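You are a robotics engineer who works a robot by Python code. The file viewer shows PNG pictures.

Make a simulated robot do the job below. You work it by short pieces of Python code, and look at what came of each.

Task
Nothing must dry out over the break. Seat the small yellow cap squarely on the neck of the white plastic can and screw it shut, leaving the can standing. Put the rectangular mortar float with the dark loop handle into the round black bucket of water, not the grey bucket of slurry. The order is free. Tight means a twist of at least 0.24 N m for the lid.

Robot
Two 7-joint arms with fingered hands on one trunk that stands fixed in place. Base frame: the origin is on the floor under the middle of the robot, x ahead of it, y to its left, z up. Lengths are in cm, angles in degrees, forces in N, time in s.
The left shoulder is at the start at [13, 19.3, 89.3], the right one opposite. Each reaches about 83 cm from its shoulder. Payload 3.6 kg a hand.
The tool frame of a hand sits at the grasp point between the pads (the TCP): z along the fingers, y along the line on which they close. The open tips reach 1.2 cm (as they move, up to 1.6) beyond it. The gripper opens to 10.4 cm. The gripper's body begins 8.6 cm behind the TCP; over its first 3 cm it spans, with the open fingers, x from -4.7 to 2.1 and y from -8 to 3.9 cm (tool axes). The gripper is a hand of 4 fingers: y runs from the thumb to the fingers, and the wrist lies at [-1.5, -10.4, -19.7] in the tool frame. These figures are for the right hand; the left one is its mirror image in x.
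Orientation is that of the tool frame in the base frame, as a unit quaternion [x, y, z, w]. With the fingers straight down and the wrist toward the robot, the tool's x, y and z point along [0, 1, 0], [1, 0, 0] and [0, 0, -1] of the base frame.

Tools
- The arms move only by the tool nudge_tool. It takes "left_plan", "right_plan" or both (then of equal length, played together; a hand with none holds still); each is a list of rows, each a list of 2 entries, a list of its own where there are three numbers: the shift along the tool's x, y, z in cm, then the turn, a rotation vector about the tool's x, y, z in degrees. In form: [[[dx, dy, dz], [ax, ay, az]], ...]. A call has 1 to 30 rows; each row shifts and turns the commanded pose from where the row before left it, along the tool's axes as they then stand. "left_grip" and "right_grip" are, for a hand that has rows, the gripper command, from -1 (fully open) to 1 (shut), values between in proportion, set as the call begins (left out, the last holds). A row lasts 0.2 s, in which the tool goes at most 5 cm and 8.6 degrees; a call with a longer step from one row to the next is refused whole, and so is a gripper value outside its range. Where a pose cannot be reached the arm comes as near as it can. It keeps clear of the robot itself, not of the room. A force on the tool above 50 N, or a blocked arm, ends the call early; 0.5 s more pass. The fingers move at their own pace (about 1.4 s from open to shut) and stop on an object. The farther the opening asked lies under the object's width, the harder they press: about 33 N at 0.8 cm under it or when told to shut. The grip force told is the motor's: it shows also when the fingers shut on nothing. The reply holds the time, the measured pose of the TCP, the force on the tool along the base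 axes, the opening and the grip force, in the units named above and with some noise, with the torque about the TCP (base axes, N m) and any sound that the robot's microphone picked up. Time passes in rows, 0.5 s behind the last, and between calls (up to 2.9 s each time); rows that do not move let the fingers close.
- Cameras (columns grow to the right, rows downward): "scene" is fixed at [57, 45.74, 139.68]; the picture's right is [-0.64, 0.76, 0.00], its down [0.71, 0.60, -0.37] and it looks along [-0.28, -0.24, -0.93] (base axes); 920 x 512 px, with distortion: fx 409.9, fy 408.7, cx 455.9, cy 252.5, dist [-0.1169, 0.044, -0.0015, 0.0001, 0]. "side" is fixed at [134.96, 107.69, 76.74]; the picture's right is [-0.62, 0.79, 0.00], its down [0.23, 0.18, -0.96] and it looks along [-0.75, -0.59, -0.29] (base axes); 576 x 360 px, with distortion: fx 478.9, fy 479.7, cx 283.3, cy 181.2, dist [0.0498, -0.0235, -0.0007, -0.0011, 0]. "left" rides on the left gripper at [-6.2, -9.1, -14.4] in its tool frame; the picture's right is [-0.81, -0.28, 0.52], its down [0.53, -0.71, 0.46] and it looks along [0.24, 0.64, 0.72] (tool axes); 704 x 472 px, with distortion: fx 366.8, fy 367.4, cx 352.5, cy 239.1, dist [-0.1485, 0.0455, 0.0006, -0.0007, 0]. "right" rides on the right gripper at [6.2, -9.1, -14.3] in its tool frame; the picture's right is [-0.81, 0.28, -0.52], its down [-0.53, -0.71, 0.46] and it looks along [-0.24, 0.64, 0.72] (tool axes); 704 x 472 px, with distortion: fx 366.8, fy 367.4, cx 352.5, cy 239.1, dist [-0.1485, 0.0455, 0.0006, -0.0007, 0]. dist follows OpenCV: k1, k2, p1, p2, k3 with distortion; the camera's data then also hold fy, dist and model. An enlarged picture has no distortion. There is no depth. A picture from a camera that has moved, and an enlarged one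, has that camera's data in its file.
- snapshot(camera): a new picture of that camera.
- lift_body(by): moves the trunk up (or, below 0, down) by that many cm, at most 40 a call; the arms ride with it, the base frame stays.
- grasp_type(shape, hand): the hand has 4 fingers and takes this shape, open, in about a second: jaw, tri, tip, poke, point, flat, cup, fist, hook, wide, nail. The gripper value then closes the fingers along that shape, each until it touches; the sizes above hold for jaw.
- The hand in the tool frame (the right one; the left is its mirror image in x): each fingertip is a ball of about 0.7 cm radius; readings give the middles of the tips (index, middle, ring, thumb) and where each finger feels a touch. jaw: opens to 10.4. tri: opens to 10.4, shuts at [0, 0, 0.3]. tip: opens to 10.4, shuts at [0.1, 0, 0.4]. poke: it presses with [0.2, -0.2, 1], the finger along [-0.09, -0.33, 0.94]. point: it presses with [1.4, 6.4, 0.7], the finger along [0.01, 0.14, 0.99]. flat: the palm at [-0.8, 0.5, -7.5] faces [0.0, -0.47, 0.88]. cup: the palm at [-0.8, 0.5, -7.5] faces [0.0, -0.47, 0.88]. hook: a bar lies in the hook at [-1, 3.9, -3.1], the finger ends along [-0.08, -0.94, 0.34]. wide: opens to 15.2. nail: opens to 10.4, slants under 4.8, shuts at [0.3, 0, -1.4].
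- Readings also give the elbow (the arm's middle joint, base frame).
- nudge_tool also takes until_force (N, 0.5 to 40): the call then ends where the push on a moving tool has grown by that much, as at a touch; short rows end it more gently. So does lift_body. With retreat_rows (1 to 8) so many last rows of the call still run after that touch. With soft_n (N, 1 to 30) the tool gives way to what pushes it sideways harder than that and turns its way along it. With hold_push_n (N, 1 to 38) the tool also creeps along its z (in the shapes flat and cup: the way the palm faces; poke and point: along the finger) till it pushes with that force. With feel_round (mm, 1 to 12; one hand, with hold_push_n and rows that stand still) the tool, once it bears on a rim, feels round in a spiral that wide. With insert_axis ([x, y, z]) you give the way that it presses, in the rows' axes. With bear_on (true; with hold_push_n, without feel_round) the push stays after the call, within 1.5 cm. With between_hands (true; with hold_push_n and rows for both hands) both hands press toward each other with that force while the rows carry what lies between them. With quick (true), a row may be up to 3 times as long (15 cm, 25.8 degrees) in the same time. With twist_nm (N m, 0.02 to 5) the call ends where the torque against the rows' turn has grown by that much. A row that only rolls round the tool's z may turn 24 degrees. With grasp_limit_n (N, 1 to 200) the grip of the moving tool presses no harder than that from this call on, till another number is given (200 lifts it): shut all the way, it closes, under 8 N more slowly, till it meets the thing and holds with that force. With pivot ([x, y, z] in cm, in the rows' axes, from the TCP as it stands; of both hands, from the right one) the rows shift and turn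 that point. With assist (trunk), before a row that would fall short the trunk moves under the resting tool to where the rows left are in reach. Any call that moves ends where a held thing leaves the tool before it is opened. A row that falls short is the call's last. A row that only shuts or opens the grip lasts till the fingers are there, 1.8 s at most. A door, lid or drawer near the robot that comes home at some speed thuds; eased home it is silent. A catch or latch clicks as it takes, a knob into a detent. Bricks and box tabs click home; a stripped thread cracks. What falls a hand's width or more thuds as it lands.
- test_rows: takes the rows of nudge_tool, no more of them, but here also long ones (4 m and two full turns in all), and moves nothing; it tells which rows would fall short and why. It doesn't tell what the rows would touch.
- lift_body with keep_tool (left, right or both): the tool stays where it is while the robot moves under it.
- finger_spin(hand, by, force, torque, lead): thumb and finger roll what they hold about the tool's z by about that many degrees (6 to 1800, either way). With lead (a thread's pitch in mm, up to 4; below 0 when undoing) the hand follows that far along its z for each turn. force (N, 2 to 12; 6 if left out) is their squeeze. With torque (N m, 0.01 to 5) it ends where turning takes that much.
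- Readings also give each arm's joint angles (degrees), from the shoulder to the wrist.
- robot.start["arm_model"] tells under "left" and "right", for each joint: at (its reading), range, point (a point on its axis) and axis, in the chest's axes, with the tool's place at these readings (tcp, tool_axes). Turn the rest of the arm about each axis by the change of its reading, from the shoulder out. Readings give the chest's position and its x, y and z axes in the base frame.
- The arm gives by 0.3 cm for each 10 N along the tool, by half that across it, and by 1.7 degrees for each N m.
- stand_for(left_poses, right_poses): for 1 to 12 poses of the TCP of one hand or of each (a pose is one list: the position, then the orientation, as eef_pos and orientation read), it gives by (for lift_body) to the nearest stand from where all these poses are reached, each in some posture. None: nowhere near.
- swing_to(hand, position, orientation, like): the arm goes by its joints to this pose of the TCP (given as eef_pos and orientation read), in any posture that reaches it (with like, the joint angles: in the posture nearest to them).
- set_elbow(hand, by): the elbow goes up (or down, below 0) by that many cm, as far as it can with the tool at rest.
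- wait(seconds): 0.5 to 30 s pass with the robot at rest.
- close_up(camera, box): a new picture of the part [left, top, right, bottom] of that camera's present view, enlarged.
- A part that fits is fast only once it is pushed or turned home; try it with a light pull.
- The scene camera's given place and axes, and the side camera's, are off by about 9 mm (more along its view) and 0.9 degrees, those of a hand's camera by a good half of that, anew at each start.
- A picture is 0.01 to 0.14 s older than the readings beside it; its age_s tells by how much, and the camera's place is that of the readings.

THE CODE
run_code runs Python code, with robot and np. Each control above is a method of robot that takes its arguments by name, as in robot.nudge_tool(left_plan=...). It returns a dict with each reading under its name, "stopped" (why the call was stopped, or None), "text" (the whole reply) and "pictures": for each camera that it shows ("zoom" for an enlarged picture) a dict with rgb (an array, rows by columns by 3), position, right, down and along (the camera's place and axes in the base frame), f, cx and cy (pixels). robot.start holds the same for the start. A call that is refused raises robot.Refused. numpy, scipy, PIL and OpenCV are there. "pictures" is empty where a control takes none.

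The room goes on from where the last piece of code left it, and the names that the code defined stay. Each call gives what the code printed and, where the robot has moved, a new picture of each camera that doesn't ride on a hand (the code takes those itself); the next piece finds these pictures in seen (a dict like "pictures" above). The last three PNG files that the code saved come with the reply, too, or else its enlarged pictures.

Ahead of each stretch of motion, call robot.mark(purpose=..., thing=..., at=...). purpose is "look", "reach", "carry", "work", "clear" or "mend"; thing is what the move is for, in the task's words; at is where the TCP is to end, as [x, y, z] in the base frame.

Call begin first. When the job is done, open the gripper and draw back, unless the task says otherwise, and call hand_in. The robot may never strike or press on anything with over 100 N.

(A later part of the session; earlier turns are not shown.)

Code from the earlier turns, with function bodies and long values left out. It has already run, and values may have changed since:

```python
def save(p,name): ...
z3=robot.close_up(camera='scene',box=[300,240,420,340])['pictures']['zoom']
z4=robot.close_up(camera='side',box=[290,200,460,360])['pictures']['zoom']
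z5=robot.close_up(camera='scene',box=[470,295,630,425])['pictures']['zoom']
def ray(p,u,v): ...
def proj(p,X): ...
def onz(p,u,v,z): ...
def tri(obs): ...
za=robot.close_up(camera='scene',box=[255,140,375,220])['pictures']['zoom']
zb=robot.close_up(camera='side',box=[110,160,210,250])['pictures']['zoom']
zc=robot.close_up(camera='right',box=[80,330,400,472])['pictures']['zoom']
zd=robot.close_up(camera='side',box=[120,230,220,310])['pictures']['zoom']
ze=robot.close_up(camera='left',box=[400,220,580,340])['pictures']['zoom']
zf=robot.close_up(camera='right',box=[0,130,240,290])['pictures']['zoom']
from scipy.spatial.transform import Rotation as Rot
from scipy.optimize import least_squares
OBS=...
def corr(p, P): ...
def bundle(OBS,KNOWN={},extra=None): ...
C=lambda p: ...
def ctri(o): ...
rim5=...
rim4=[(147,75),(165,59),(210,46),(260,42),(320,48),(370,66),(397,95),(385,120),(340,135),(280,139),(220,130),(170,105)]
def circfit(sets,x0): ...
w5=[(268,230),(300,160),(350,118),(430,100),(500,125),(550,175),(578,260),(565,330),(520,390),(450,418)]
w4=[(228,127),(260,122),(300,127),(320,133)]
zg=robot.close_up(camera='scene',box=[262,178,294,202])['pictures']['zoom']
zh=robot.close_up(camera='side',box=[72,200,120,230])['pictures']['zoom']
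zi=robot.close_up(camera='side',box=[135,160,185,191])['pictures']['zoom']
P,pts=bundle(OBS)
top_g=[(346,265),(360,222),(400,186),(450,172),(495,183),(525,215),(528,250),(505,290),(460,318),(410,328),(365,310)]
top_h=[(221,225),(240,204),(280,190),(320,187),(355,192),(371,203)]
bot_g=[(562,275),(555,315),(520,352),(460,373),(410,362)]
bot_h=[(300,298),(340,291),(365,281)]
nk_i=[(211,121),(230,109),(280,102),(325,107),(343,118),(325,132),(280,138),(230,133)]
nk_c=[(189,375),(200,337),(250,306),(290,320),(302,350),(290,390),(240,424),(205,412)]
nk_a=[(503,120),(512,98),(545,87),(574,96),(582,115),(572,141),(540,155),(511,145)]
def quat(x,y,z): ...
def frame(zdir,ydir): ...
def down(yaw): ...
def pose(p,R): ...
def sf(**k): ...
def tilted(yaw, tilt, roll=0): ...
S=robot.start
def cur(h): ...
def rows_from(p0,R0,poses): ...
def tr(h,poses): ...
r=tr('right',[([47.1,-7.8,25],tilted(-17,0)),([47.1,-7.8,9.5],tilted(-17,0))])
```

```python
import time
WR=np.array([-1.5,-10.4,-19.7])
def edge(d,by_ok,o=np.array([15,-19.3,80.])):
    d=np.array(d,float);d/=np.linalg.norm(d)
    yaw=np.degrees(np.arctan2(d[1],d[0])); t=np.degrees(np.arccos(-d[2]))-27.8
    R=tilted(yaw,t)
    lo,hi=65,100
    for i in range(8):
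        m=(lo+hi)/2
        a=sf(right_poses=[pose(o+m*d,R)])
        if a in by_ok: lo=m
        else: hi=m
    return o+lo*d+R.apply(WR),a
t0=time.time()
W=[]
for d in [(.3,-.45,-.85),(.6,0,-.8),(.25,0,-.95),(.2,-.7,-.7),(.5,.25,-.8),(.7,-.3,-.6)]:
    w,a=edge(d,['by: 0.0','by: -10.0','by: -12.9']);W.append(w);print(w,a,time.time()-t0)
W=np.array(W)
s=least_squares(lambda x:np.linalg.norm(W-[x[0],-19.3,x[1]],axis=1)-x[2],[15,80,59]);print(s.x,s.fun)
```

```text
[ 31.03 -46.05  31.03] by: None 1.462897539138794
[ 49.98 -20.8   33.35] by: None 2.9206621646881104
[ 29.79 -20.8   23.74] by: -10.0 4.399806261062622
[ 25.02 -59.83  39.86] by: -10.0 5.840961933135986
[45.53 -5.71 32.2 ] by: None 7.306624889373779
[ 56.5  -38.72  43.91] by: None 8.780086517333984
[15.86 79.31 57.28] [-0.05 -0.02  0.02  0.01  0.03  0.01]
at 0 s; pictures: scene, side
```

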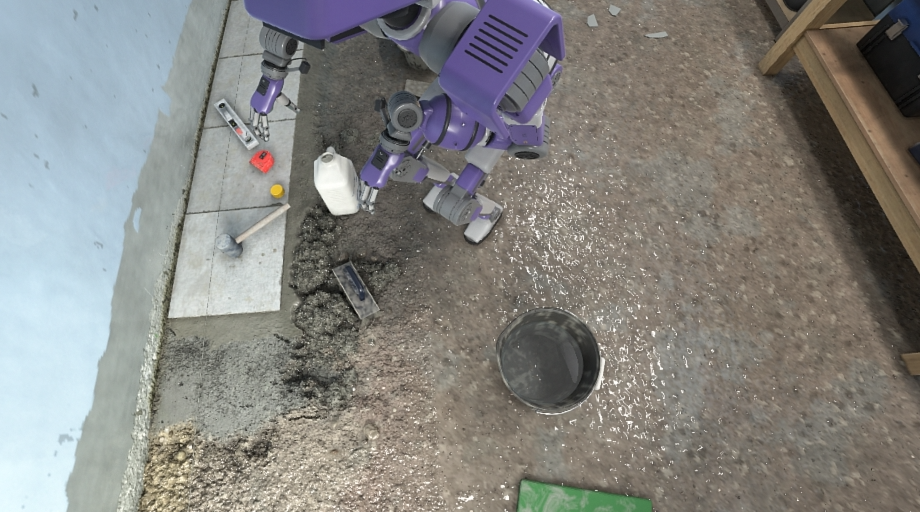

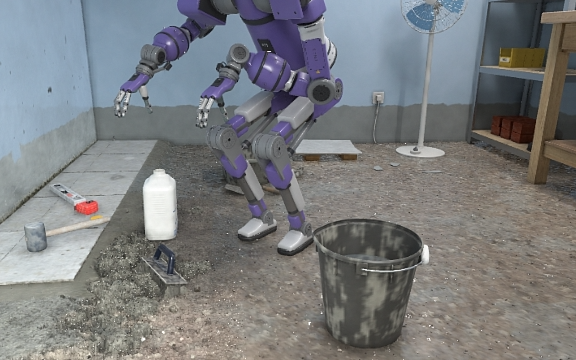

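```python
sc=robot.start['pictures']['scene'];sd_=robot.start['pictures']['side'];sc['cam']='scene';sd_['cam']='side'
print('L knee',ctri([(sc,452,206),(sd_,267,148)]))
print('R knee',ctri([(sc,400,168),(sd_,222,138)]))
print('can bl',ctri([(za,590,476),(zb,236,314)]))
print('can br',ctri([(za,728,464),(zb,338,312)]))
print('can tl',ctri([(za,487,303),(zb,226,120)]))
print('can tr',ctri([(za,662,285),(zb,335,117)]))
print('can rib',ctri([(za,570,326),(zb,281,145)]))
for uv in [(60,270),(285,170),(365,350)]: print(onz(C(zc),*uv,21))
print('handle',onz(C(zc),260,440,23.5),onz(C(za),565,58,22))
zj=robot.close_up(camera='scene',box=[305,140,375,220])['pictures']['zoom']; zj['cam']='scene'; save(zj,'zj.png')
zk=robot.close_up(camera='side',box=[130,40,400,270])['pictures']['zoom']; zk['cam']='side'; save(zk,'zk.png')
```

```text
L knee (array([18.29, 10.62, 40.8 ]), [0.08, 0.08])
R knee (array([19.03, -8.33, 41.65]), [0.65, 0.65])
can bl (array([ 33.96, -35.76,   1.33]), [0.44, 0.44])
can br (array([ 27.54, -29.48,   1.1 ]), [0.15, 0.15])
can tl (array([ 33.31, -35.97,  20.74]), [0.15, 0.15])
can tr (array([ 26.28, -29.34,  20.6 ]), [0.11, 0.11])
can rib (array([ 30.56, -32.57,  18.37]), [0.39, 0.39])
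[ 25.7  -29.18  21.  ]
[ 33.64 -35.4   21.  ]
[ 27.59 -43.58  21.  ]
handle [ 22.69 -40.33  23.5 ] [ 19.89 -43.16  22.  ]
at 0 s; pictures: zj.png, zk.png
```

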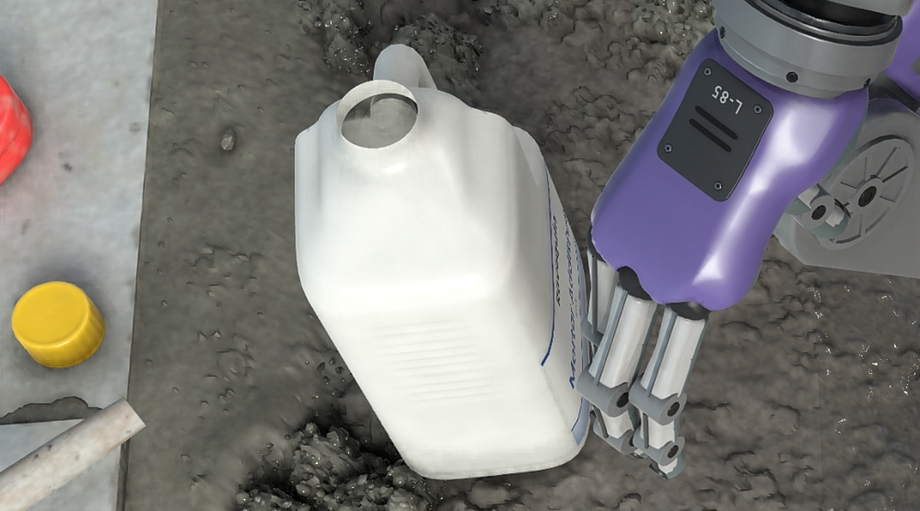

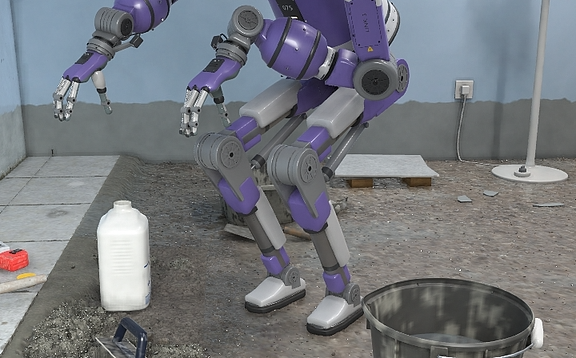

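```python
from scipy.interpolate import CubicSpline, PchipInterpolator
from scipy.spatial.transform import RotationSpline, Slerp
def upd(r):
    global S
    S=r; return r
def path(h,wps,n=None,vmax=4.2,wmax=7.5,start=None,ease=True):
    p0,R0=start if start else cur(h)
    Ps=np.array([p0]+[np.array(w[0],float) for w in wps]); Rs=Rot.concatenate([R0]+[w[1] for w in wps])
    d=[max(np.linalg.norm(Ps[i+1]-Ps[i])/vmax,np.degrees((Rs[i].inv()*Rs[i+1]).magnitude())/wmax,1e-3) for i in range(len(Ps)-1)]
    t=np.concatenate([[0],np.cumsum(d)])
    f=PchipInterpolator(t,Ps)
    rv=(R0.inv()*Rs).as_rotvec(); g=PchipInterpolator(t,rv)
    def make(n):
        u=np.arange(1,n+1)/n
        if ease:
            a=min(0.5,2.0/n); v=1/(1-a)
            u=np.where(u<a,v*u*u/(2*a),np.where(u>1-a,1-v*(1-u)**2/(2*a),v*(u-a/2)))
        return [(f(x*t[-1]),R0*Rot.from_rotvec(g(x*t[-1]))) for x in u]
    k=n or max(1,int(np.ceil(t[-1])))
    while True:
        ps=make(k); rows=rows_from(p0,R0,ps)
        if n or all(np.linalg.norm(a)<=min(4.9,vmax*1.1) and np.linalg.norm(b)<=min(8.5,wmax*1.1) for a,b in rows): break
        k+=1
    return rows
def both(lw,rw,**k):
    n=max(len(path('left',lw,**k)),len(path('right',rw,**k)))
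    return path('left',lw,n=n,**k),path('right',rw,n=n,**k)
def G(op): return float(1-op/5.2)
RF=tilted(-16.8,0); RC=tilted(-57,0)
lp,rp=both([([46.0,-7.2,39],RF)],[([40.5,-55.2,38],RC)])
print(len(lp),robot.test_rows(left_plan=lp,right_plan=rp)['text'])
robot.mark(purpose='reach',thing='small yellow cap',at=[41.5,-56.8,6.6])
upd(robot.grasp_type(shape='tip',hand='right'))
robot.mark(purpose='reach',thing='mortar float (left hand) and small yellow cap (right hand)',at=[47.2,-7.5,9.2])
r=upd(robot.nudge_tool(left_plan=lp,right_plan=rp,left_grip=G(6.5),right_grip=G(7.2)));print(r['text'])
if not r['stopped']:
    r=upd(robot.lift_body(by=-12.9));print(r['text'])
L1=robot.snapshot(camera='left')['pictures']['left']; L1['cam']='left'; save(L1,'l1.png')
R1=robot.snapshot(camera='right')['pictures']['right']; R1['cam']='right'; save(R1,'r1.png')
```

```text
9 every row is in reach
left fingertips at the last pose, as now bent (base frame): [[51.4, -9.4, 38.8], [52.0, -7.8, 38.7], [52.6, -6.2, 39.1], [40.4, -5.4, 38.9]]
right fingertips at the last pose, as now bent (base frame): [[44.3, -59.7, 37.7], [42.9, -60.7, 37.6], [41.5, -61.7, 38.0], [37.4, -50.2, 37.8]]
t: 3.2
left_eef_pos: [46.15, -7.17, 39.15]
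left_orientation: [0.803, 0.596, 0.002, 0.0]
left_contact_force: [0.1, 0.5, 0.2]
left_torque: [-0.02, 0.01, -0.02]
left_opening: 6.36
left_finger_force: 0.1
left_shape: jaw
left_fingertips: [[-0.62, 3.84, 0.43], [1.13, 3.97, 0.42], [2.72, 4.01, -0.01], [-0.06, -3.97, 0.32]]
left_joint angles: [46.8, 2.4, -47.1, 96.6, -15.9, -65.4, 33.9]
left_elbow: [16.65, 18.49, 58.13]
right_eef_pos: [40.67, -55.2, 38.09]
right_orientation: [0.958, 0.286, 0.002, 0.001]
right_contact_force: [-0.6, 0.1, -0.6]
right_torque: [-0.05, -0.01, 0.02]
right_opening: 7.15
right_finger_force: 0.1
right_shape: tip
right_fingertips: [[0.05, 4.3, 0.41], [-0.9, -0.38, -4.73], [-2.47, -0.73, -5.46], [0.06, -4.45, 0.3]]
right_joint angles: [24.7, 32.2, 20.7, 89.2, 8.9, -54.9, 49.3]
right_elbow: [7.3, -36.87, 63.96]
left joints allow a turn about the tool's z of: [170.0, -50.0]
right joints allow a turn about the tool's z of: [120.0, -40.0]
trunk travel left (down, up): [-12.9, 40.7]
chest position: [11.66, -0.05, 90.66]
chest axes: [[0.7249, 0.0, -0.6889], [0.0, 1.0, 0.0], [0.6889, 0.0, 0.7249]]
t: 5.4
left_eef_pos: [45.98, -7.07, 26.19]
left_orientation: [0.802, 0.597, -0.001, 0.0]
left_contact_force: [0.1, -0.2, -0.3]
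left_torque: [-0.03, -0.01, 0.02]
left_opening: 6.36
left_finger_force: 0.0
left_shape: jaw
left_fingertips: [[-0.62, 3.84, 0.43], [1.13, 3.97, 0.42], [2.72, 4.01, -0.01], [-0.06, -3.97, 0.32]]
left_joint angles: [53.0, 8.9, -57.2, 99.1, -15.9, -67.2, 45.4]
left_elbow: [20.81, 21.45, 46.47]
right_eef_pos: [40.66, -55.16, 25.1]
right_orientation: [0.958, 0.286, 0.002, 0.0]
right_contact_force: [0.5, -0.4, -0.6]
right_torque: [0.02, 0.02, 0.0]
right_opening: 7.15
right_finger_force: 0.1
right_shape: tip
right_fingertips: [[0.05, 4.3, 0.41], [-0.9, -0.38, -4.73], [-2.47, -0.73, -5.46], [0.06, -4.45, 0.3]]
right_joint angles: [26.9, 24.4, 29.1, 90.5, 8.3, -52.6, 39.5]
right_elbow: [8.51, -33.61, 50.53]
trunk travel left (down, up): [0.0, 53.6]
chest position: [14.86, 0.01, 78.93]
chest axes: [[0.6745, 0.0, -0.7383], [0.0, 1.0, 0.0], [0.7383, 0.0, 0.6745]]
at 5 s; pictures: scene, side, l1.png, r1.png
```

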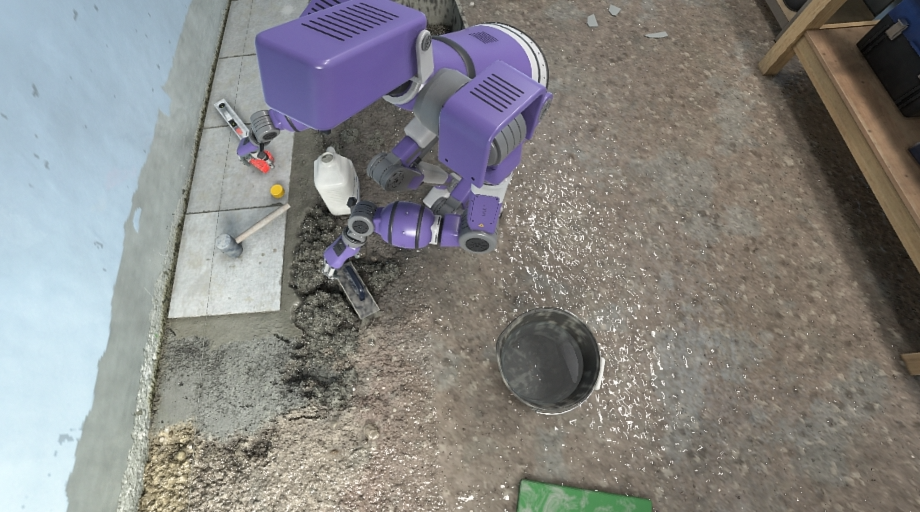

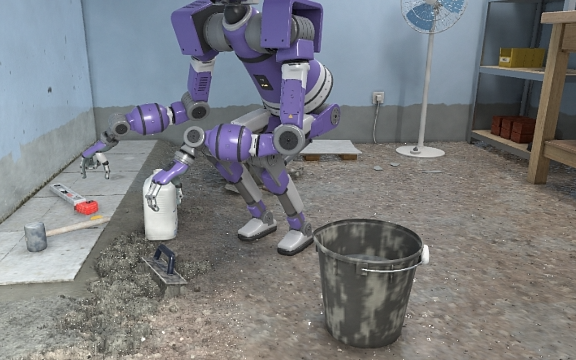

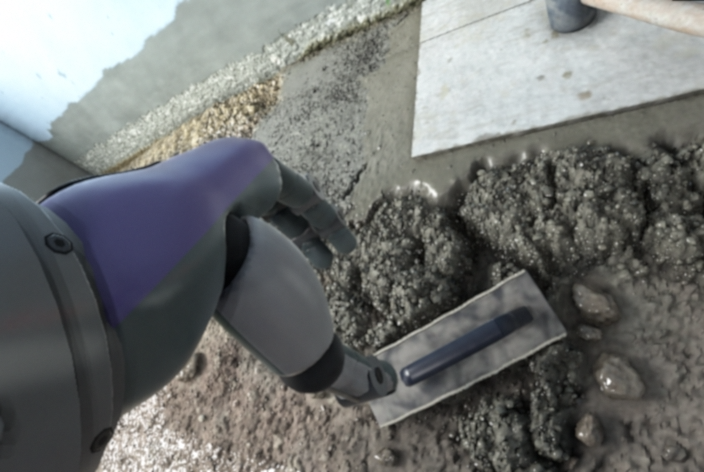

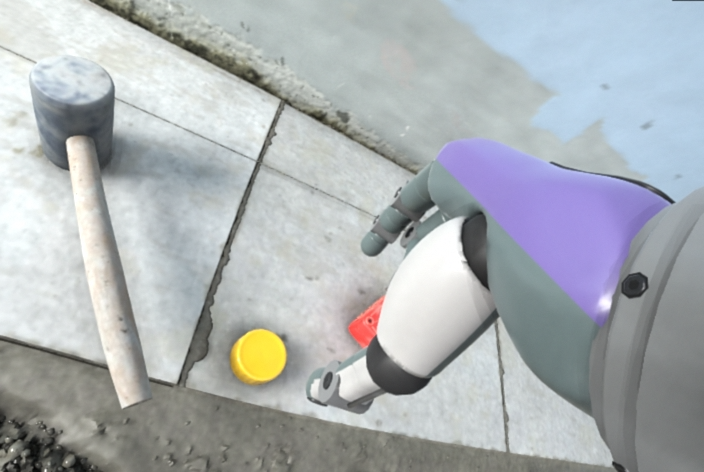

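```python
zl=robot.close_up(camera='left',box=[350,255,590,440])['pictures']['zoom']; zl['cam']='left'; save(zl,'zl.png')
zm=robot.close_up(camera='right',box=[200,310,330,400])['pictures']['zoom']; zm['cam']='right'; save(zm,'zm.png')
print(proj(C(R1),pts['cap']),proj(C(L1),[pts[k] for k in ['A','B','C','tile']]))
for yaw in [-45,-52,-58,-65]:
  for t in [0,5]:
    print(yaw,t,tr('right',[([41.5,-56.8,6.6],tilted(yaw,t))])['text'].split('\n')[0])
print(tr('left',[([47.2,-7.5,9.1],RF)])['text'])
```

```text
[[259.45 354.01]] [[522.1  270.18]
 [564.11 334.59]
 [378.22 426.69]
 [410.95 156.24]]
-45 0 right hand would fall short: row 1 (row 1: the arm is stretched; short by 2.2 cm and 1.0 degrees; no clear posture reaches the last pose from here; with assist the robot looks for a place from which the rows are in reach)
-45 5 right hand would fall short: row 1 (row 1: the arm is stretched; short by 2.1 cm and 1.0 degrees; no clear posture reaches the last pose from here; with assist the robot looks for a place from which the rows are in reach)
-52 0 right hand would fall short: row 1 (row 1: the arm is stretched; short by 1.8 cm and 0.0 degrees; no clear posture reaches the last pose from here; with assist the robot looks for a place from which the rows are in reach)
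-52 5 right hand would fall short: row 1 (row 1: the arm is stretched; short by 1.7 cm and 1.0 degrees; no clear posture reaches the last pose from here; with assist the robot looks for a place from which the rows are in reach)
-58 0 right hand would fall short: row 1 (row 1: the arm is stretched; short by 1.7 cm and 0.0 degrees; no clear posture reaches the last pose from here; with assist the robot looks for a place from which the rows are in reach)
-58 5 right hand would fall short: row 1 (row 1: the arm is stretched; short by 1.7 cm and 0.0 degrees; no clear posture reaches the last pose from here; with assist the robot looks for a place from which the rows are in reach)
-65 0 right hand would fall short: row 1 (row 1: the arm is stretched; short by 1.7 cm and 1.0 degrees; no clear posture reaches the last pose from here; with assist the robot looks for a place from which the rows are in reach)
-65 5 right hand would fall short: row 1 (row 1: the arm is stretched; short by 1.9 cm and 1.0 degrees; no clear posture reaches the last pose from here; with assist the robot looks for a place from which the rows are in reach)
every row is in reach
left fingertips at the last pose, as now bent (base frame): [[50.9, -9.3, 8.7], [51.5, -7.7, 8.7], [51.9, -6.1, 9.1], [43.5, -6.4, 8.8]]
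at 5 s; pictures: scene, side, zl.png, zm.png
```

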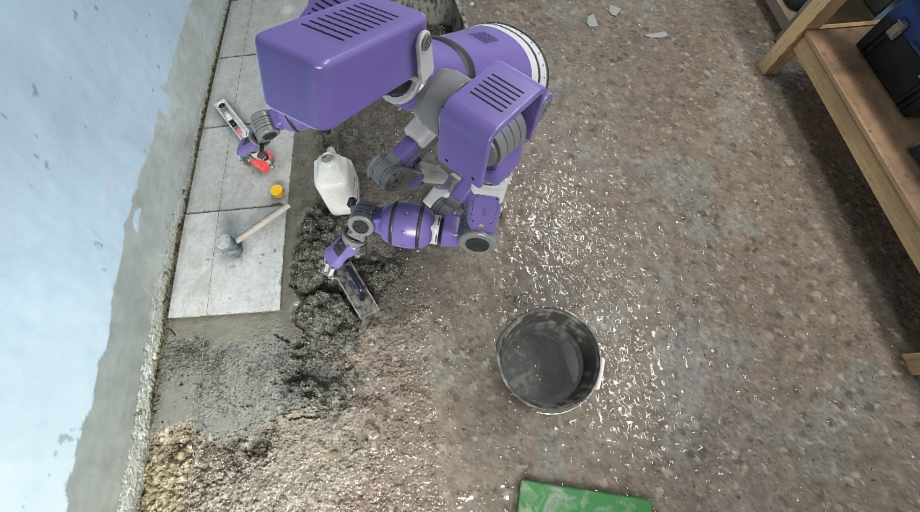

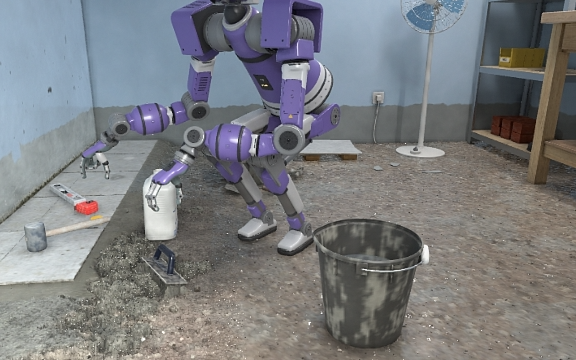

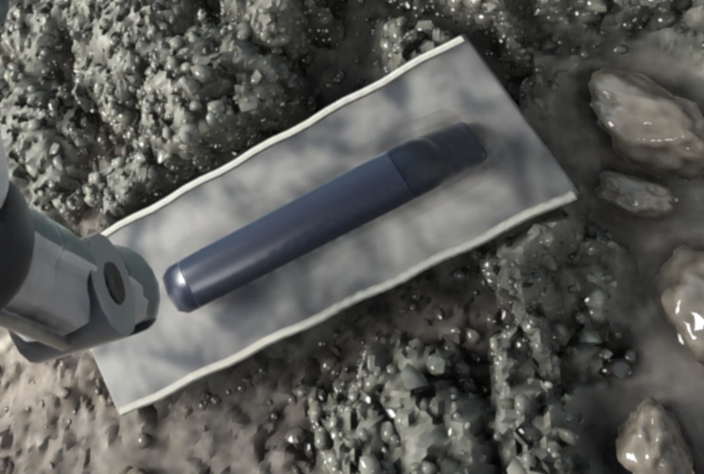

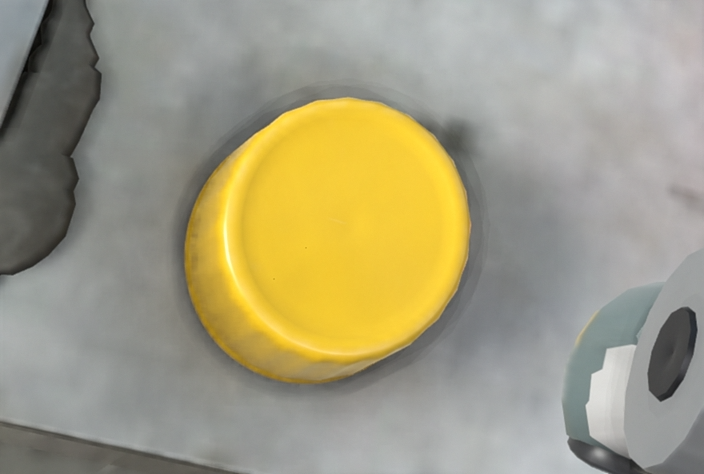

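```python
OBS['A'].append((zl,463,37));OBS['B'].append((zl,577,197));OBS['C'].append((zl,120,415))
OBS['tile'].append((L1,412,156))
OBS['cap'].append((zm,346,228))
OBS['mal'].append((R1,135,402))
OBS['malhead'].append((R1,71,80))
OBS['bend']=[(ze,385,192),(zf,274,258),(zl,401,174)]
OBS['tile2']=[(za,291,408+8),(R1,178,385),(zc,467,185),(zh,386,331)][1:]
P,pts=bundle(OBS)
top_m=[(222,225),(240,155),(290,110),(345,98),(410,117),(455,165),(470,230),(455,290),(410,338),(345,360),(285,345),(238,295)]
bot_m=[(185,250),(200,190),(195,310),(235,358),(290,382)]
print('cap top',circfit([(zg,top_g),(zh,top_h),(zm,top_m)],[41.5,-56.7,7.5,2.1]))
print('cap bot',circfit([(zg,bot_g),(zh,bot_h),(zm,bot_m)],[41.5,-56.7,5,2.1]))
print('neck',circfit([(zi,nk_i),(zc,nk_c),(za,nk_a)],[24.8,-37.9,26.2,1.9]))
print('bar +y',ctri([(ze,183,246),(zf,154,141),(z3,470,247),(zd,294,113),(zl,186,286)]))
print('bar -y',ctri([(ze,385,192),(zf,274,258),(z3,404,143),(zd,248,74),(zl,401,174)]))
print('bar width',49/zl['f']*np.linalg.norm(zl['position']-[47,-8,9.7]))
```

```text
A [ 49.17 -18.22   5.21] sd [0.17 0.14 0.31] [[1.6, 0.4], [0.4, 0.0], [0.2, -0.5], [-0.1, 0.2], [-0.1, -0.1]]
B [ 42.71 -16.34   2.86] sd [0.16 0.14 0.32] [[-1.6, 1.9], [0.5, 0.5], [-0.4, -0.2], [0.0, -0.2]]
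C [48.68  3.63  3.09] sd [0.21 0.19 0.32] [[-0.3, -1.1], [1.0, 1.1], [0.9, 0.9], [-0.4, -0.1], [-0.3, -0.6]]
D [55.15  1.6   5.26] sd [0.22 0.19 0.31] [[0.0, -0.8], [0.6, -0.3], [-1.3, -0.0], [0.2, 0.5]]
tile [ 71.04 -21.51   5.68] sd [0.21 0.16 0.32] [[-0.6, -1.0], [-1.2, -0.3], [-0.6, 0.6], [-0.3, 0.2], [0.0, -0.2]]
neck [ 24.52 -37.99  26.36] sd [0.1  0.1  0.35] [[0.2, 0.5], [-0.0, -1.0], [0.0, 0.0]]
mal [ 42.64 -46.07  10.25] sd [0.13 0.11 0.34] [[-1.6, -0.1], [-7.4, -0.4], [-1.0, -0.9], [1.1, 0.2]]
cap [ 41.1  -56.78   7.46] sd [0.11 0.17 0.42] [[1.9, 0.2], [2.9, -0.1], [0.0, -0.3]]
malhead [ 67.09 -50.31  14.73] sd [0.19 0.15 0.3 ] [[0.2, 0.3], [0.7, 0.3], [-0.2, -0.1], [2.6, -0.1], [-0.1, 0.2]]
scr1 [ 38.34 -68.13   8.81] sd [0.13 0.22 0.41] [[0.2, -0.0], [-0.9, -0.3], [-0.0, 0.0]]
scr2 [ 38.7  -74.16   8.77] sd [0.21 0.41 0.49] [[0.4, -0.0], [-1.0, -0.4]]
bend [ 45.54 -12.06   9.73] sd [0.18 0.15 0.32] [[0.6, -0.3], [0.6, -0.7], [0.1, 0.6]]
tile2 [ 42.59 -49.67   5.63] sd [0.13 0.12 0.38] [[-1.5, -0.0], [0.9, 0.9], [2.7, -0.2]]
{'scene': array([-0.34, -0.16,  2.09,  0.05, -0.26,  0.4 ]), 'side': array([ 0.18,  0.12, -0.5 , -0.26,  0.38, -0.03]), 'left': array([-0.08,  0.  ,  0.03, -0.42,  0.28, -0.04]), 'right': array([ 0.07,  0.05, -0.44, -0.12, -0.05, -0.07])}
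cap top (array([ 41.12, -56.84,   7.45,   2.31]), array([0.56, 1.77, 1.77, 0.96, 1.23, 0.69, 1.21, 1.11, 3.43, 0.03, 1.26, 1.08, 0.2 , 1.29, 0.17, 1.24, 1.25, 2.41, 1.85, 1.84, 0.67, 0.95, 2.11, 1.74, 1.21,
       1.36, 0.22, 0.28, 2.  ]))
cap bot (array([ 41.16, -56.68,   5.39,   2.26]), array([0.62, 1.  , 0.57, 1.44, 4.58, 0.42, 0.16, 0.24, 2.78, 1.67, 2.38, 2.38, 2.83]))
neck (array([ 24.58, -38.  ,  26.36,   2.14]), array([0.75, 1.12, 0.44, 1.67, 1.22, 3.46, 1.28, 2.1 , 0.59, 2.2 , 0.72, 0.12, 0.71, 0.19, 0.57, 3.29, 0.5 , 3.65, 1.42, 1.53, 0.72, 1.05, 1.46, 1.57]))
bar +y (array([47.99, -3.72,  9.9 ]), [0.19, 0.08, 0.1, 0.18, 0.06])
bar -y (array([ 45.59, -12.11,   9.69]), [0.08, 0.1, 0.26, 0.06, 0.04])
bar width 1.9226562997329426
at 5 s; pictures: none, as the robot has not moved
```

```python
zn=robot.close_up(camera='side',box=[60,135,140,185])['pictures']['zoom']; zn['cam']='side'; save(zn,'zn.png')
S_hover=S
GF=np.array([46.88,-7.63,9.65])
robot.mark(purpose='reach',thing='mortar float',at=GF.tolist())
lp=path('left',[(GF,RF)],vmax=3.2)
r=upd(robot.nudge_tool(left_plan=lp));print(len(lp),r['stopped'],r['left_eef_pos'],r['left_contact_force'])
L2=robot.snapshot(camera='left')['pictures']['left']; L2['cam']='left'; save(L2,'l2.png')
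zo=robot.close_up(camera='side',box=[120,215,220,300])['pictures']['zoom']; zo['cam']='side'; save(zo,'zo.png')
print(r['text'])
```

```text
7 None [46.96, -7.64, 9.48] [0.8, -0.2, -0.6]
t: 7.2
left_eef_pos: [46.96, -7.64, 9.48]
left_orientation: [0.802, 0.597, -0.002, 0.0]
left_contact_force: [0.8, -0.2, -0.6]
left_torque: [-0.02, 0.0, -0.02]
left_opening: 6.36
left_finger_force: 0.1
left_shape: jaw
left_fingertips: [[-0.62, 3.84, 0.43], [1.13, 3.97, 0.42], [2.72, 4.01, -0.01], [-0.06, -3.97, 0.32]]
left_joint angles: [62.5, -1.5, -68.9, 48.6, -27.6, -35.8, 74.2]
left_elbow: [25.1, 15.5, 47.75]
right_eef_pos: [40.69, -55.14, 25.12]
right_orientation: [0.958, 0.286, 0.002, 0.001]
right_contact_force: [0.3, 0.6, -0.9]
right_torque: [-0.02, 0.02, -0.03]
right_opening: 7.15
right_finger_force: 0.0
right_shape: tip
right_fingertips: [[0.05, 4.3, 0.41], [-0.9, -0.38, -4.73], [-2.47, -0.73, -5.46], [0.06, -4.45, 0.3]]
right_joint angles: [26.8, 24.4, 29.2, 90.8, 8.3, -52.8, 39.5]
right_elbow: [8.6, -33.41, 50.65]
left joints allow a turn about the tool's z of: [70.0, 0.0]
trunk travel left (down, up): [0.0, 53.6]
chest position: [14.86, 0.15, 78.83]
chest axes: [[0.675, 0.0, -0.7378], [0.0, 1.0, 0.0], [0.7378, 0.0, 0.675]]
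at 7 s; pictures: scene, side, zn.png, l2.png, zo.png
```

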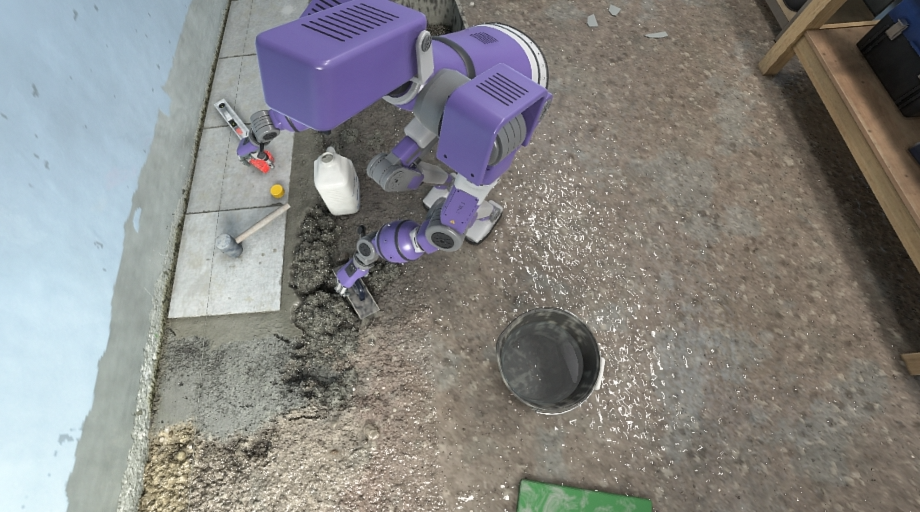

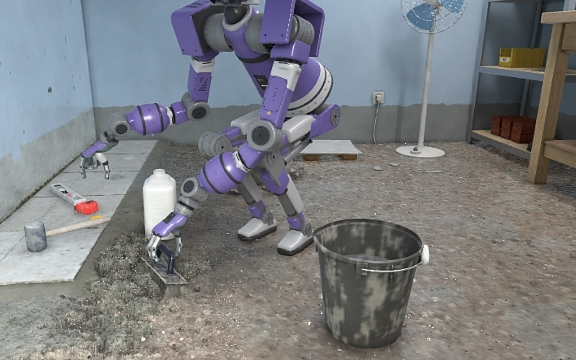

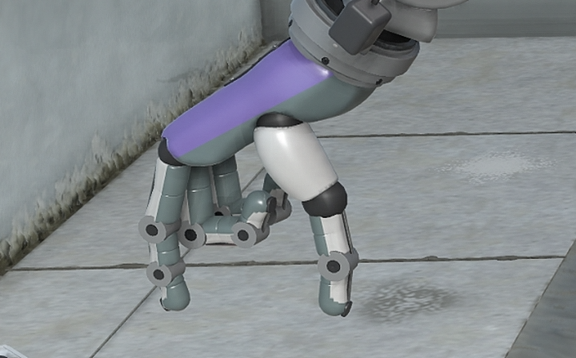

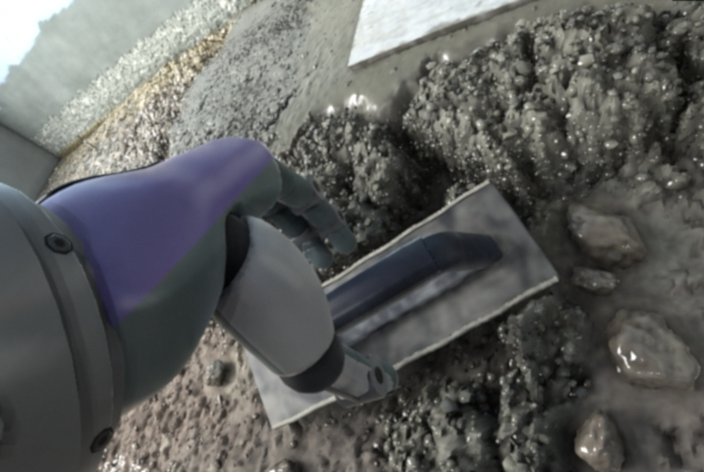

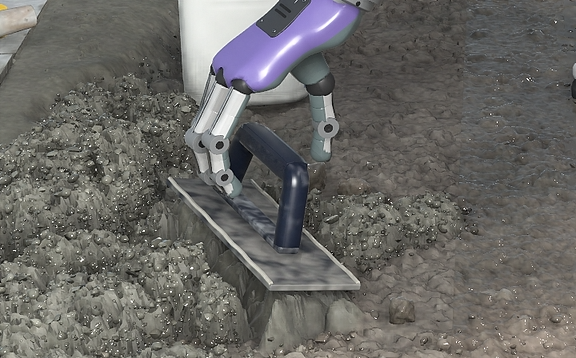

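```python
def tips(r,h): return np.array(r[h+'_eef_pos'])+Rot.from_quat(r[h+'_orientation']).apply(r[h+'_fingertips'])
tR=tips(S_hover,'right'); tL=tips(S,'left')
print(proj(C(zn),tR),proj(C(zo),tL),proj(C(R1),tR),proj(C(L2),tL))
KN={'rI':(tR[0],0.12),'rT':(tR[3],0.12),'lT':(tL[3],0.12),'lR':(tL[2],0.15)}
OBS['rI']=[(zn,176,296)];OBS['rT']=[(zn,332,302)];OBS['lT']=[(zo,321,152)];OBS['lR']=[(zo,233,187)]
OBS['A'].append((L2,488,181));OBS['B'].append((L2,558,280));OBS['C'].append((L2,273,428));OBS['tile'].append((L2,348,66));OBS['bend'].append((L2,431,252))
P,pts=bundle(OBS,KN)
p,R=cur('left'); print('bend in tool',R.inv().apply(pts['bend']-p))
```

```text
[[174.94 291.58]
 [258.15 194.96]
 [276.41 174.27]
 [335.19 294.01]] [[222.56 171.14]
 [229.6  180.01]
 [236.7  182.79]
 [322.46 146.5 ]] [[370.25 243.98]
 [430.82 283.95]
 [470.89 303.62]
 [321.57 389.06]] [[347.09 246.4 ]
 [321.9  260.66]
 [295.95 271.21]
 [383.33 382.3 ]]
A [ 49.07 -18.12   5.57] sd [0.12 0.12 0.15] [[1.9, 0.3], [0.5, 0.1], [0.7, 0.3], [-0.4, 0.2], [-0.9, -0.5], [0.5, -0.0]]
B [ 42.63 -16.24   3.22] sd [0.12 0.12 0.18] [[-1.5, 1.9], [1.1, 1.1], [-0.7, -0.3], [-0.5, -0.5], [0.5, 0.0]]
C [48.57  3.65  3.47] sd [0.16 0.15 0.16] [[-0.7, -1.7], [0.4, 0.7], [1.9, 1.4], [0.3, 0.2], [-1.1, -1.0], [-0.1, 1.4]]
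D [55.05  1.68  5.63] sd [0.16 0.16 0.16] [[-0.1, -0.8], [0.4, -0.5], [-1.1, 0.5], [0.4, 0.3]]
tile [ 70.96 -21.38   6.  ] sd [0.15 0.14 0.16] [[-0.6, -0.6], [-1.4, -0.2], [-0.5, 0.9], [-0.5, 0.6], [-0.3, -0.1], [0.0, -0.3]]
neck [ 24.45 -37.91  26.69] sd [0.08 0.1  0.2 ] [[0.9, -0.3], [1.4, 0.1], [0.1, -0.0]]
mal [ 42.62 -45.96  10.57] sd [0.1  0.1  0.18] [[-1.8, 0.2], [-8.3, 1.0], [-0.9, -1.2], [1.3, 0.4]]
cap [ 41.12 -56.6    7.86] sd [0.09 0.14 0.24] [[0.6, 1.2], [1.6, -0.4], [0.1, -0.1]]
malhead [ 67.02 -50.14  15.06] sd [0.15 0.13 0.17] [[0.2, 0.3], [0.8, 0.2], [-0.3, 0.0], [2.5, -0.1], [-0.1, 0.2]]
scr1 [ 38.32 -67.95   9.18] sd [0.11 0.18 0.24] [[0.5, -0.0], [-0.7, -0.1], [0.0, -0.0]]
scr2 [ 38.69 -73.97   9.14] sd [0.2  0.39 0.33] [[0.4, -0.0], [-1.2, -0.4]]
bend [ 45.36 -12.01  10.29] sd [0.13 0.13 0.18] [[1.6, -0.7], [-0.3, -1.4], [-0.0, -0.8], [0.2, 1.2]]
tile2 [ 42.58 -49.56   5.96] sd [0.1  0.1  0.21] [[-1.3, 0.2], [1.1, 0.7], [1.3, 1.0]]
rI [ 43.03 -58.72  24.71] sd [0.11 0.12 0.11] [[-1.3, 0.9]]
rT [ 38.31 -51.42  24.77] sd [0.11 0.12 0.11] [[1.5, -1.4]]
lT [43.15 -6.55  9.14] sd [0.11 0.11 0.11] [[0.1, -0.6]]
lR [51.64 -6.24  9.49] sd [0.13 0.14 0.13] [[1.1, 0.1]]
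{'scene': array([-0.29, -0.25,  1.95,  0.08, -0.26,  0.34]), 'side': array([ 0.29, -0.05, -0.43, -0.18,  0.35, -0.12]), 'left': array([-0.09,  0.08, -0.21, -0.3 ,  0.1 , -0.09]), 'right': array([ 0.1 ,  0.04, -0.7 ,  0.03, -0.04, -0.08])}
bend in tool [-4.65 -0.28 -0.79]
at 7 s; pictures: none, as the robot has not moved
```

```python
Z=[[0,0,0],[0,0,0]]
robot.mark(purpose='reach',thing='mortar float',at=[46.8,-7.6,9.9])
r=upd(robot.nudge_tool(left_plan=[[[0,-0.2,-0.4],[0,0,0]],Z,Z,Z,Z],left_grip=1));print(r['text'])
L3=robot.snapshot(camera='left')['pictures']['left']; L3['cam']='left'; save(L3,'l3.png')
zp=robot.close_up(camera='side',box=[120,215,220,300])['pictures']['zoom']; zp['cam']='side'; save(zp,'zp.png')
```

```text
t: 8.7
left_eef_pos: [46.7, -7.67, 10.01]
left_orientation: [0.802, 0.597, -0.001, 0.0]
left_contact_force: [0.7, 0.1, 0.2]
left_mean force: [-0.45, 0.03, -0.11]
left_torque: [-0.03, 0.02, 0.02]
left_opening: 3.0
left_finger_force: 0.1
left_shape: jaw
left_fingertips: [[-0.61, 2.06, 0.36], [1.16, 1.99, 0.44], [2.67, 2.13, -0.08], [0.03, -2.39, 0.33]]
left_joint angles: [62.0, -0.6, -68.9, 51.2, -26.9, -37.2, 73.1]
left_elbow: [24.96, 16.1, 47.43]
right_eef_pos: [40.7, -55.14, 25.11]
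right_orientation: [0.958, 0.286, 0.002, 0.001]
right_contact_force: [0.4, 0.7, 0.0]
right_mean force: [0.12, 0.23, 0.28]
right_torque: [0.01, -0.02, -0.02]
right_opening: 7.15
right_finger_force: 0.1
right_shape: tip
right_fingertips: [[0.05, 4.3, 0.41], [-0.9, -0.38, -4.73], [-2.47, -0.73, -5.46], [0.06, -4.45, 0.3]]
right_joint angles: [26.8, 24.4, 29.2, 90.8, 8.3, -52.8, 39.5]
right_elbow: [8.6, -33.41, 50.65]
left joints allow a turn about the tool's z of: [70.0, 0.0]
trunk travel left (down, up): [0.0, 53.6]
chest position: [14.86, 0.15, 78.83]
chest axes: [[0.675, 0.0, -0.7378], [0.0, 1.0, 0.0], [0.7378, 0.0, 0.675]]
at 9 s; pictures: scene, side, l3.png, zp.png
```

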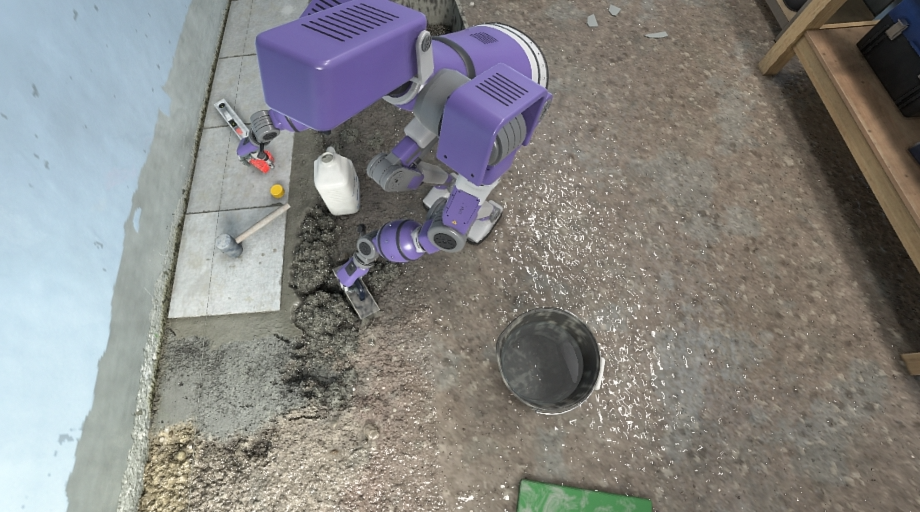

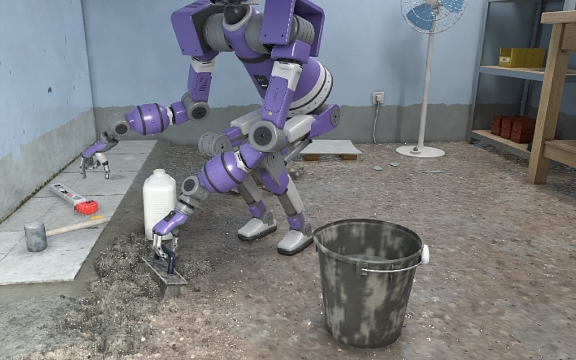

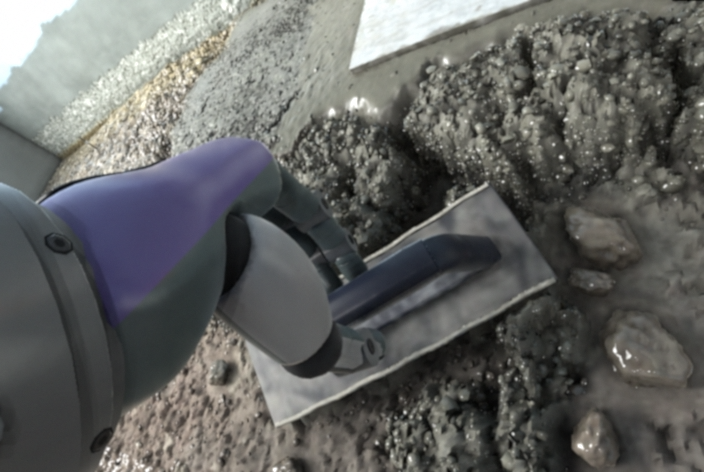

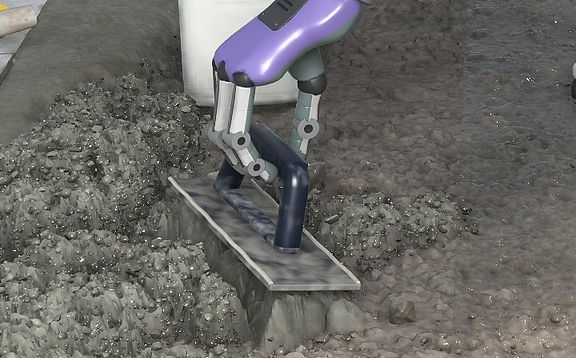

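```python
r=robot.snapshot(camera='left'); print(r['text'])
L3=r['pictures']['left']; L3['cam']='left'; save(L3,'l3.png')
print('rim',circfit([(z5,rim5[2:]),(z4,rim4[1:])],[30.6,55.1,25.7,14])[0],'water',circfit([(z5,w5),(z4,w4)],[30.4,55.3,14.8,12])[0])
```

```text
taken
rim [30.18 54.88 26.1  13.98] water [29.97 54.97 15.42 12.03]
at 9 s; pictures: l3.png
```

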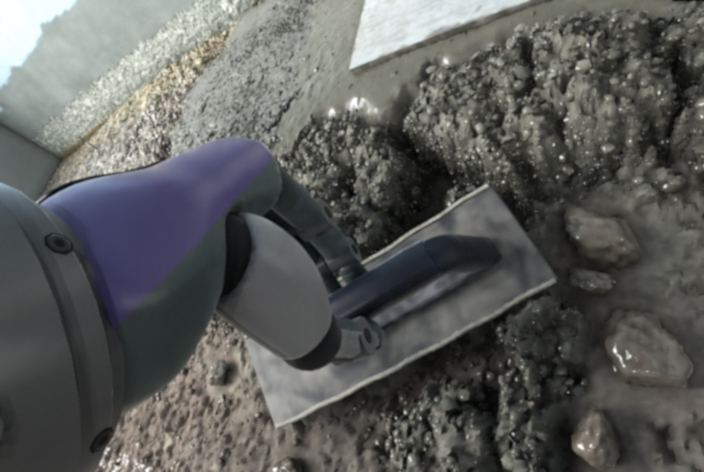

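```python
BK=np.array([30.1,54.9]); RB=tilted(52,-18.8)
xb=RB.apply([1,0,0]); TB=np.array([BK[0],BK[1],0])-1.0*xb
carry=[([46,2,28],tilted(-8,-3)),([43,28,38],tilted(22,-8)),([TB[0]+2.5,TB[1]-4,38],tilted(48,-15)),([TB[0],TB[1],33],RB)]
print(tr('left',[([46.5,-7.6,14],RF)]+carry+[([TB[0],TB[1],13],RB)])['text'])
robot.mark(purpose='carry',thing='mortar float',at=[float(TB[0]),float(TB[1]),14.0])
r=upd(robot.nudge_tool(left_plan=[[[0,0,-0.4],[0,0,0]],[[0,-0.1,-0.9],[0,0,0]],[[0,-0.2,-1.4],[0,0,0]],[[0,-0.1,-1.6],[0,0,0]]]));print(r['text'])
L4=robot.snapshot(camera='left')['pictures']['left']; L4['cam']='left'; save(L4,'l4.png')
zp=robot.close_up(camera='side',box=[120,205,220,290])['pictures']['zoom']; zp['cam']='side'; save(zp,'zp.png')
```

```text
every row is in reach
left fingertips at the last pose, as now bent (base frame): [[32.4, 54.8, 12.3], [31.1, 55.9, 12.3], [29.9, 57.0, 12.7], [30.2, 53.0, 13.3]]
t: 10.5
left_eef_pos: [46.44, -7.48, 14.24]
left_orientation: [0.802, 0.597, -0.002, -0.001]
left_contact_force: [0.1, 0.3, -2.4]
left_torque: [0.03, 0.02, -0.01]
left_opening: 0.92
left_finger_force: 33.5
left_shape: jaw
left_fingertips: [[-0.62, 1.08, 0.42], [0.93, 0.94, 0.26], [2.7, 0.71, -0.01], [-0.19, -1.43, 0.21]]
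left_touch: [[-0.69, 0.75, 0.15], [0.93, 0.51, 0.21], [2.59, 0.25, 0.08], [-0.25, -1.05, 0.14]]
left_joint angles: [61.4, 5.8, -69.9, 68.4, -20.1, -47.4, 66.6]
left_elbow: [24.7, 19.8, 47.53]
right_eef_pos: [40.7, -55.14, 25.1]
right_orientation: [0.958, 0.286, 0.002, 0.001]
right_contact_force: [0.2, -0.6, 0.0]
right_torque: [0.0, 0.0, 0.0]
right_opening: 7.15
right_finger_force: 0.1
right_shape: tip
right_fingertips: [[0.05, 4.3, 0.41], [-0.9, -0.38, -4.73], [-2.47, -0.73, -5.46], [0.06, -4.45, 0.3]]
right_joint angles: [26.8, 24.4, 29.2, 90.8, 8.3, -52.8, 39.5]
right_elbow: [8.6, -33.41, 50.65]
left joints allow a turn about the tool's z of: [70.0, 0.0]
trunk travel left (down, up): [0.0, 53.6]
chest position: [14.87, 0.15, 78.83]
chest axes: [[0.6749, 0.0, -0.7379], [0.0, 1.0, 0.0], [0.7379, 0.0, 0.6749]]
at 11 s; pictures: scene, side, l4.png, zp.png
```

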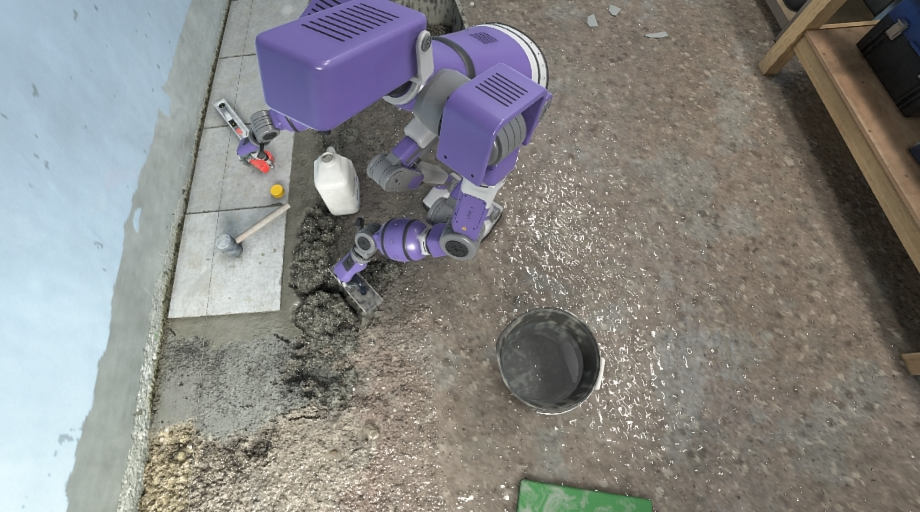

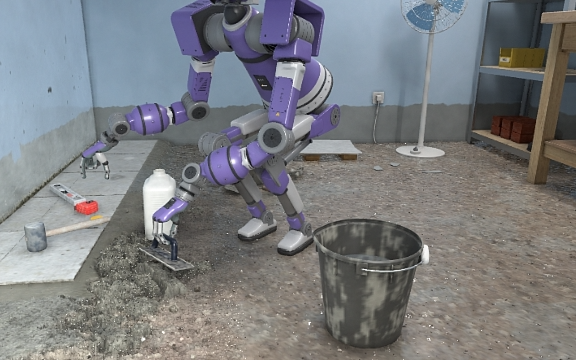

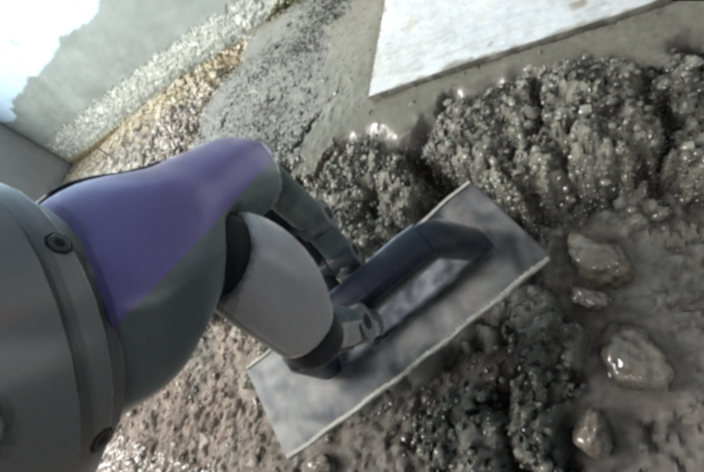

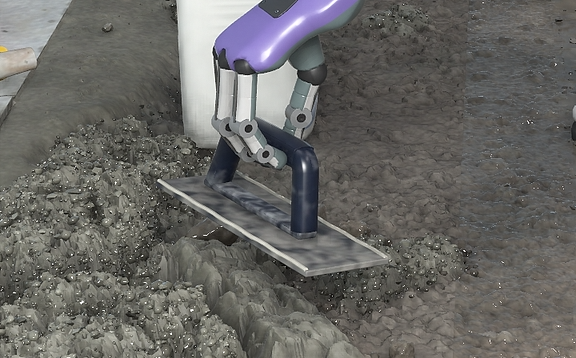

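```python
Lf,Wf=20.9,7.1
FM=np.array([[-Lf/2,Wf/2,0],[-Lf/2,-Wf/2,0],[Lf/2,-Wf/2,0],[Lf/2,Wf/2,0]]) # A,B,C,D in a frame like the left tool's
print([np.linalg.norm(pts[a]-pts[b]) for a,b in ['AB','CD','AD','BC']])
def fitfloat(obs,r):
    p,R=np.array(r['left_eef_pos']),Rot.from_quat(r['left_orientation'])
    def res(x):
        Wd=p+R.apply(Rot.from_rotvec(np.radians(x[3:])).apply(FM)+x[:3])
        return np.concatenate([(proj(C(pic),Wd[i])[0]-[u,v])/max(1,pic['f']/800) for pic,i,u,v in obs])
    s=least_squares(res,[1,2,5.5,-18,0,0]); return s.x,s.fun
xf,e=fitfloat([(L4,0,469,181),(L4,1,549,259),(L4,2,288,458),(L4,3,246,369),(zp,0,158,181),(zp,2,389,258),(zp,3,306,271)],S)
print(xf,e)
```

```text
[np.float64(7.108873939314528), np.float64(7.114899184007735), np.float64(20.685546745772523), np.float64(20.76628482036907)]
[  1.08   1.35   5.7  -13.52   1.1   -9.73] [ 0.42 -0.55  0.53 -0.31 -0.38  1.2  -0.82 -0.5  -0.64  0.9  -0.26  1.73  0.06  0.97]
at 11 s; pictures: none, as the robot has not moved
```

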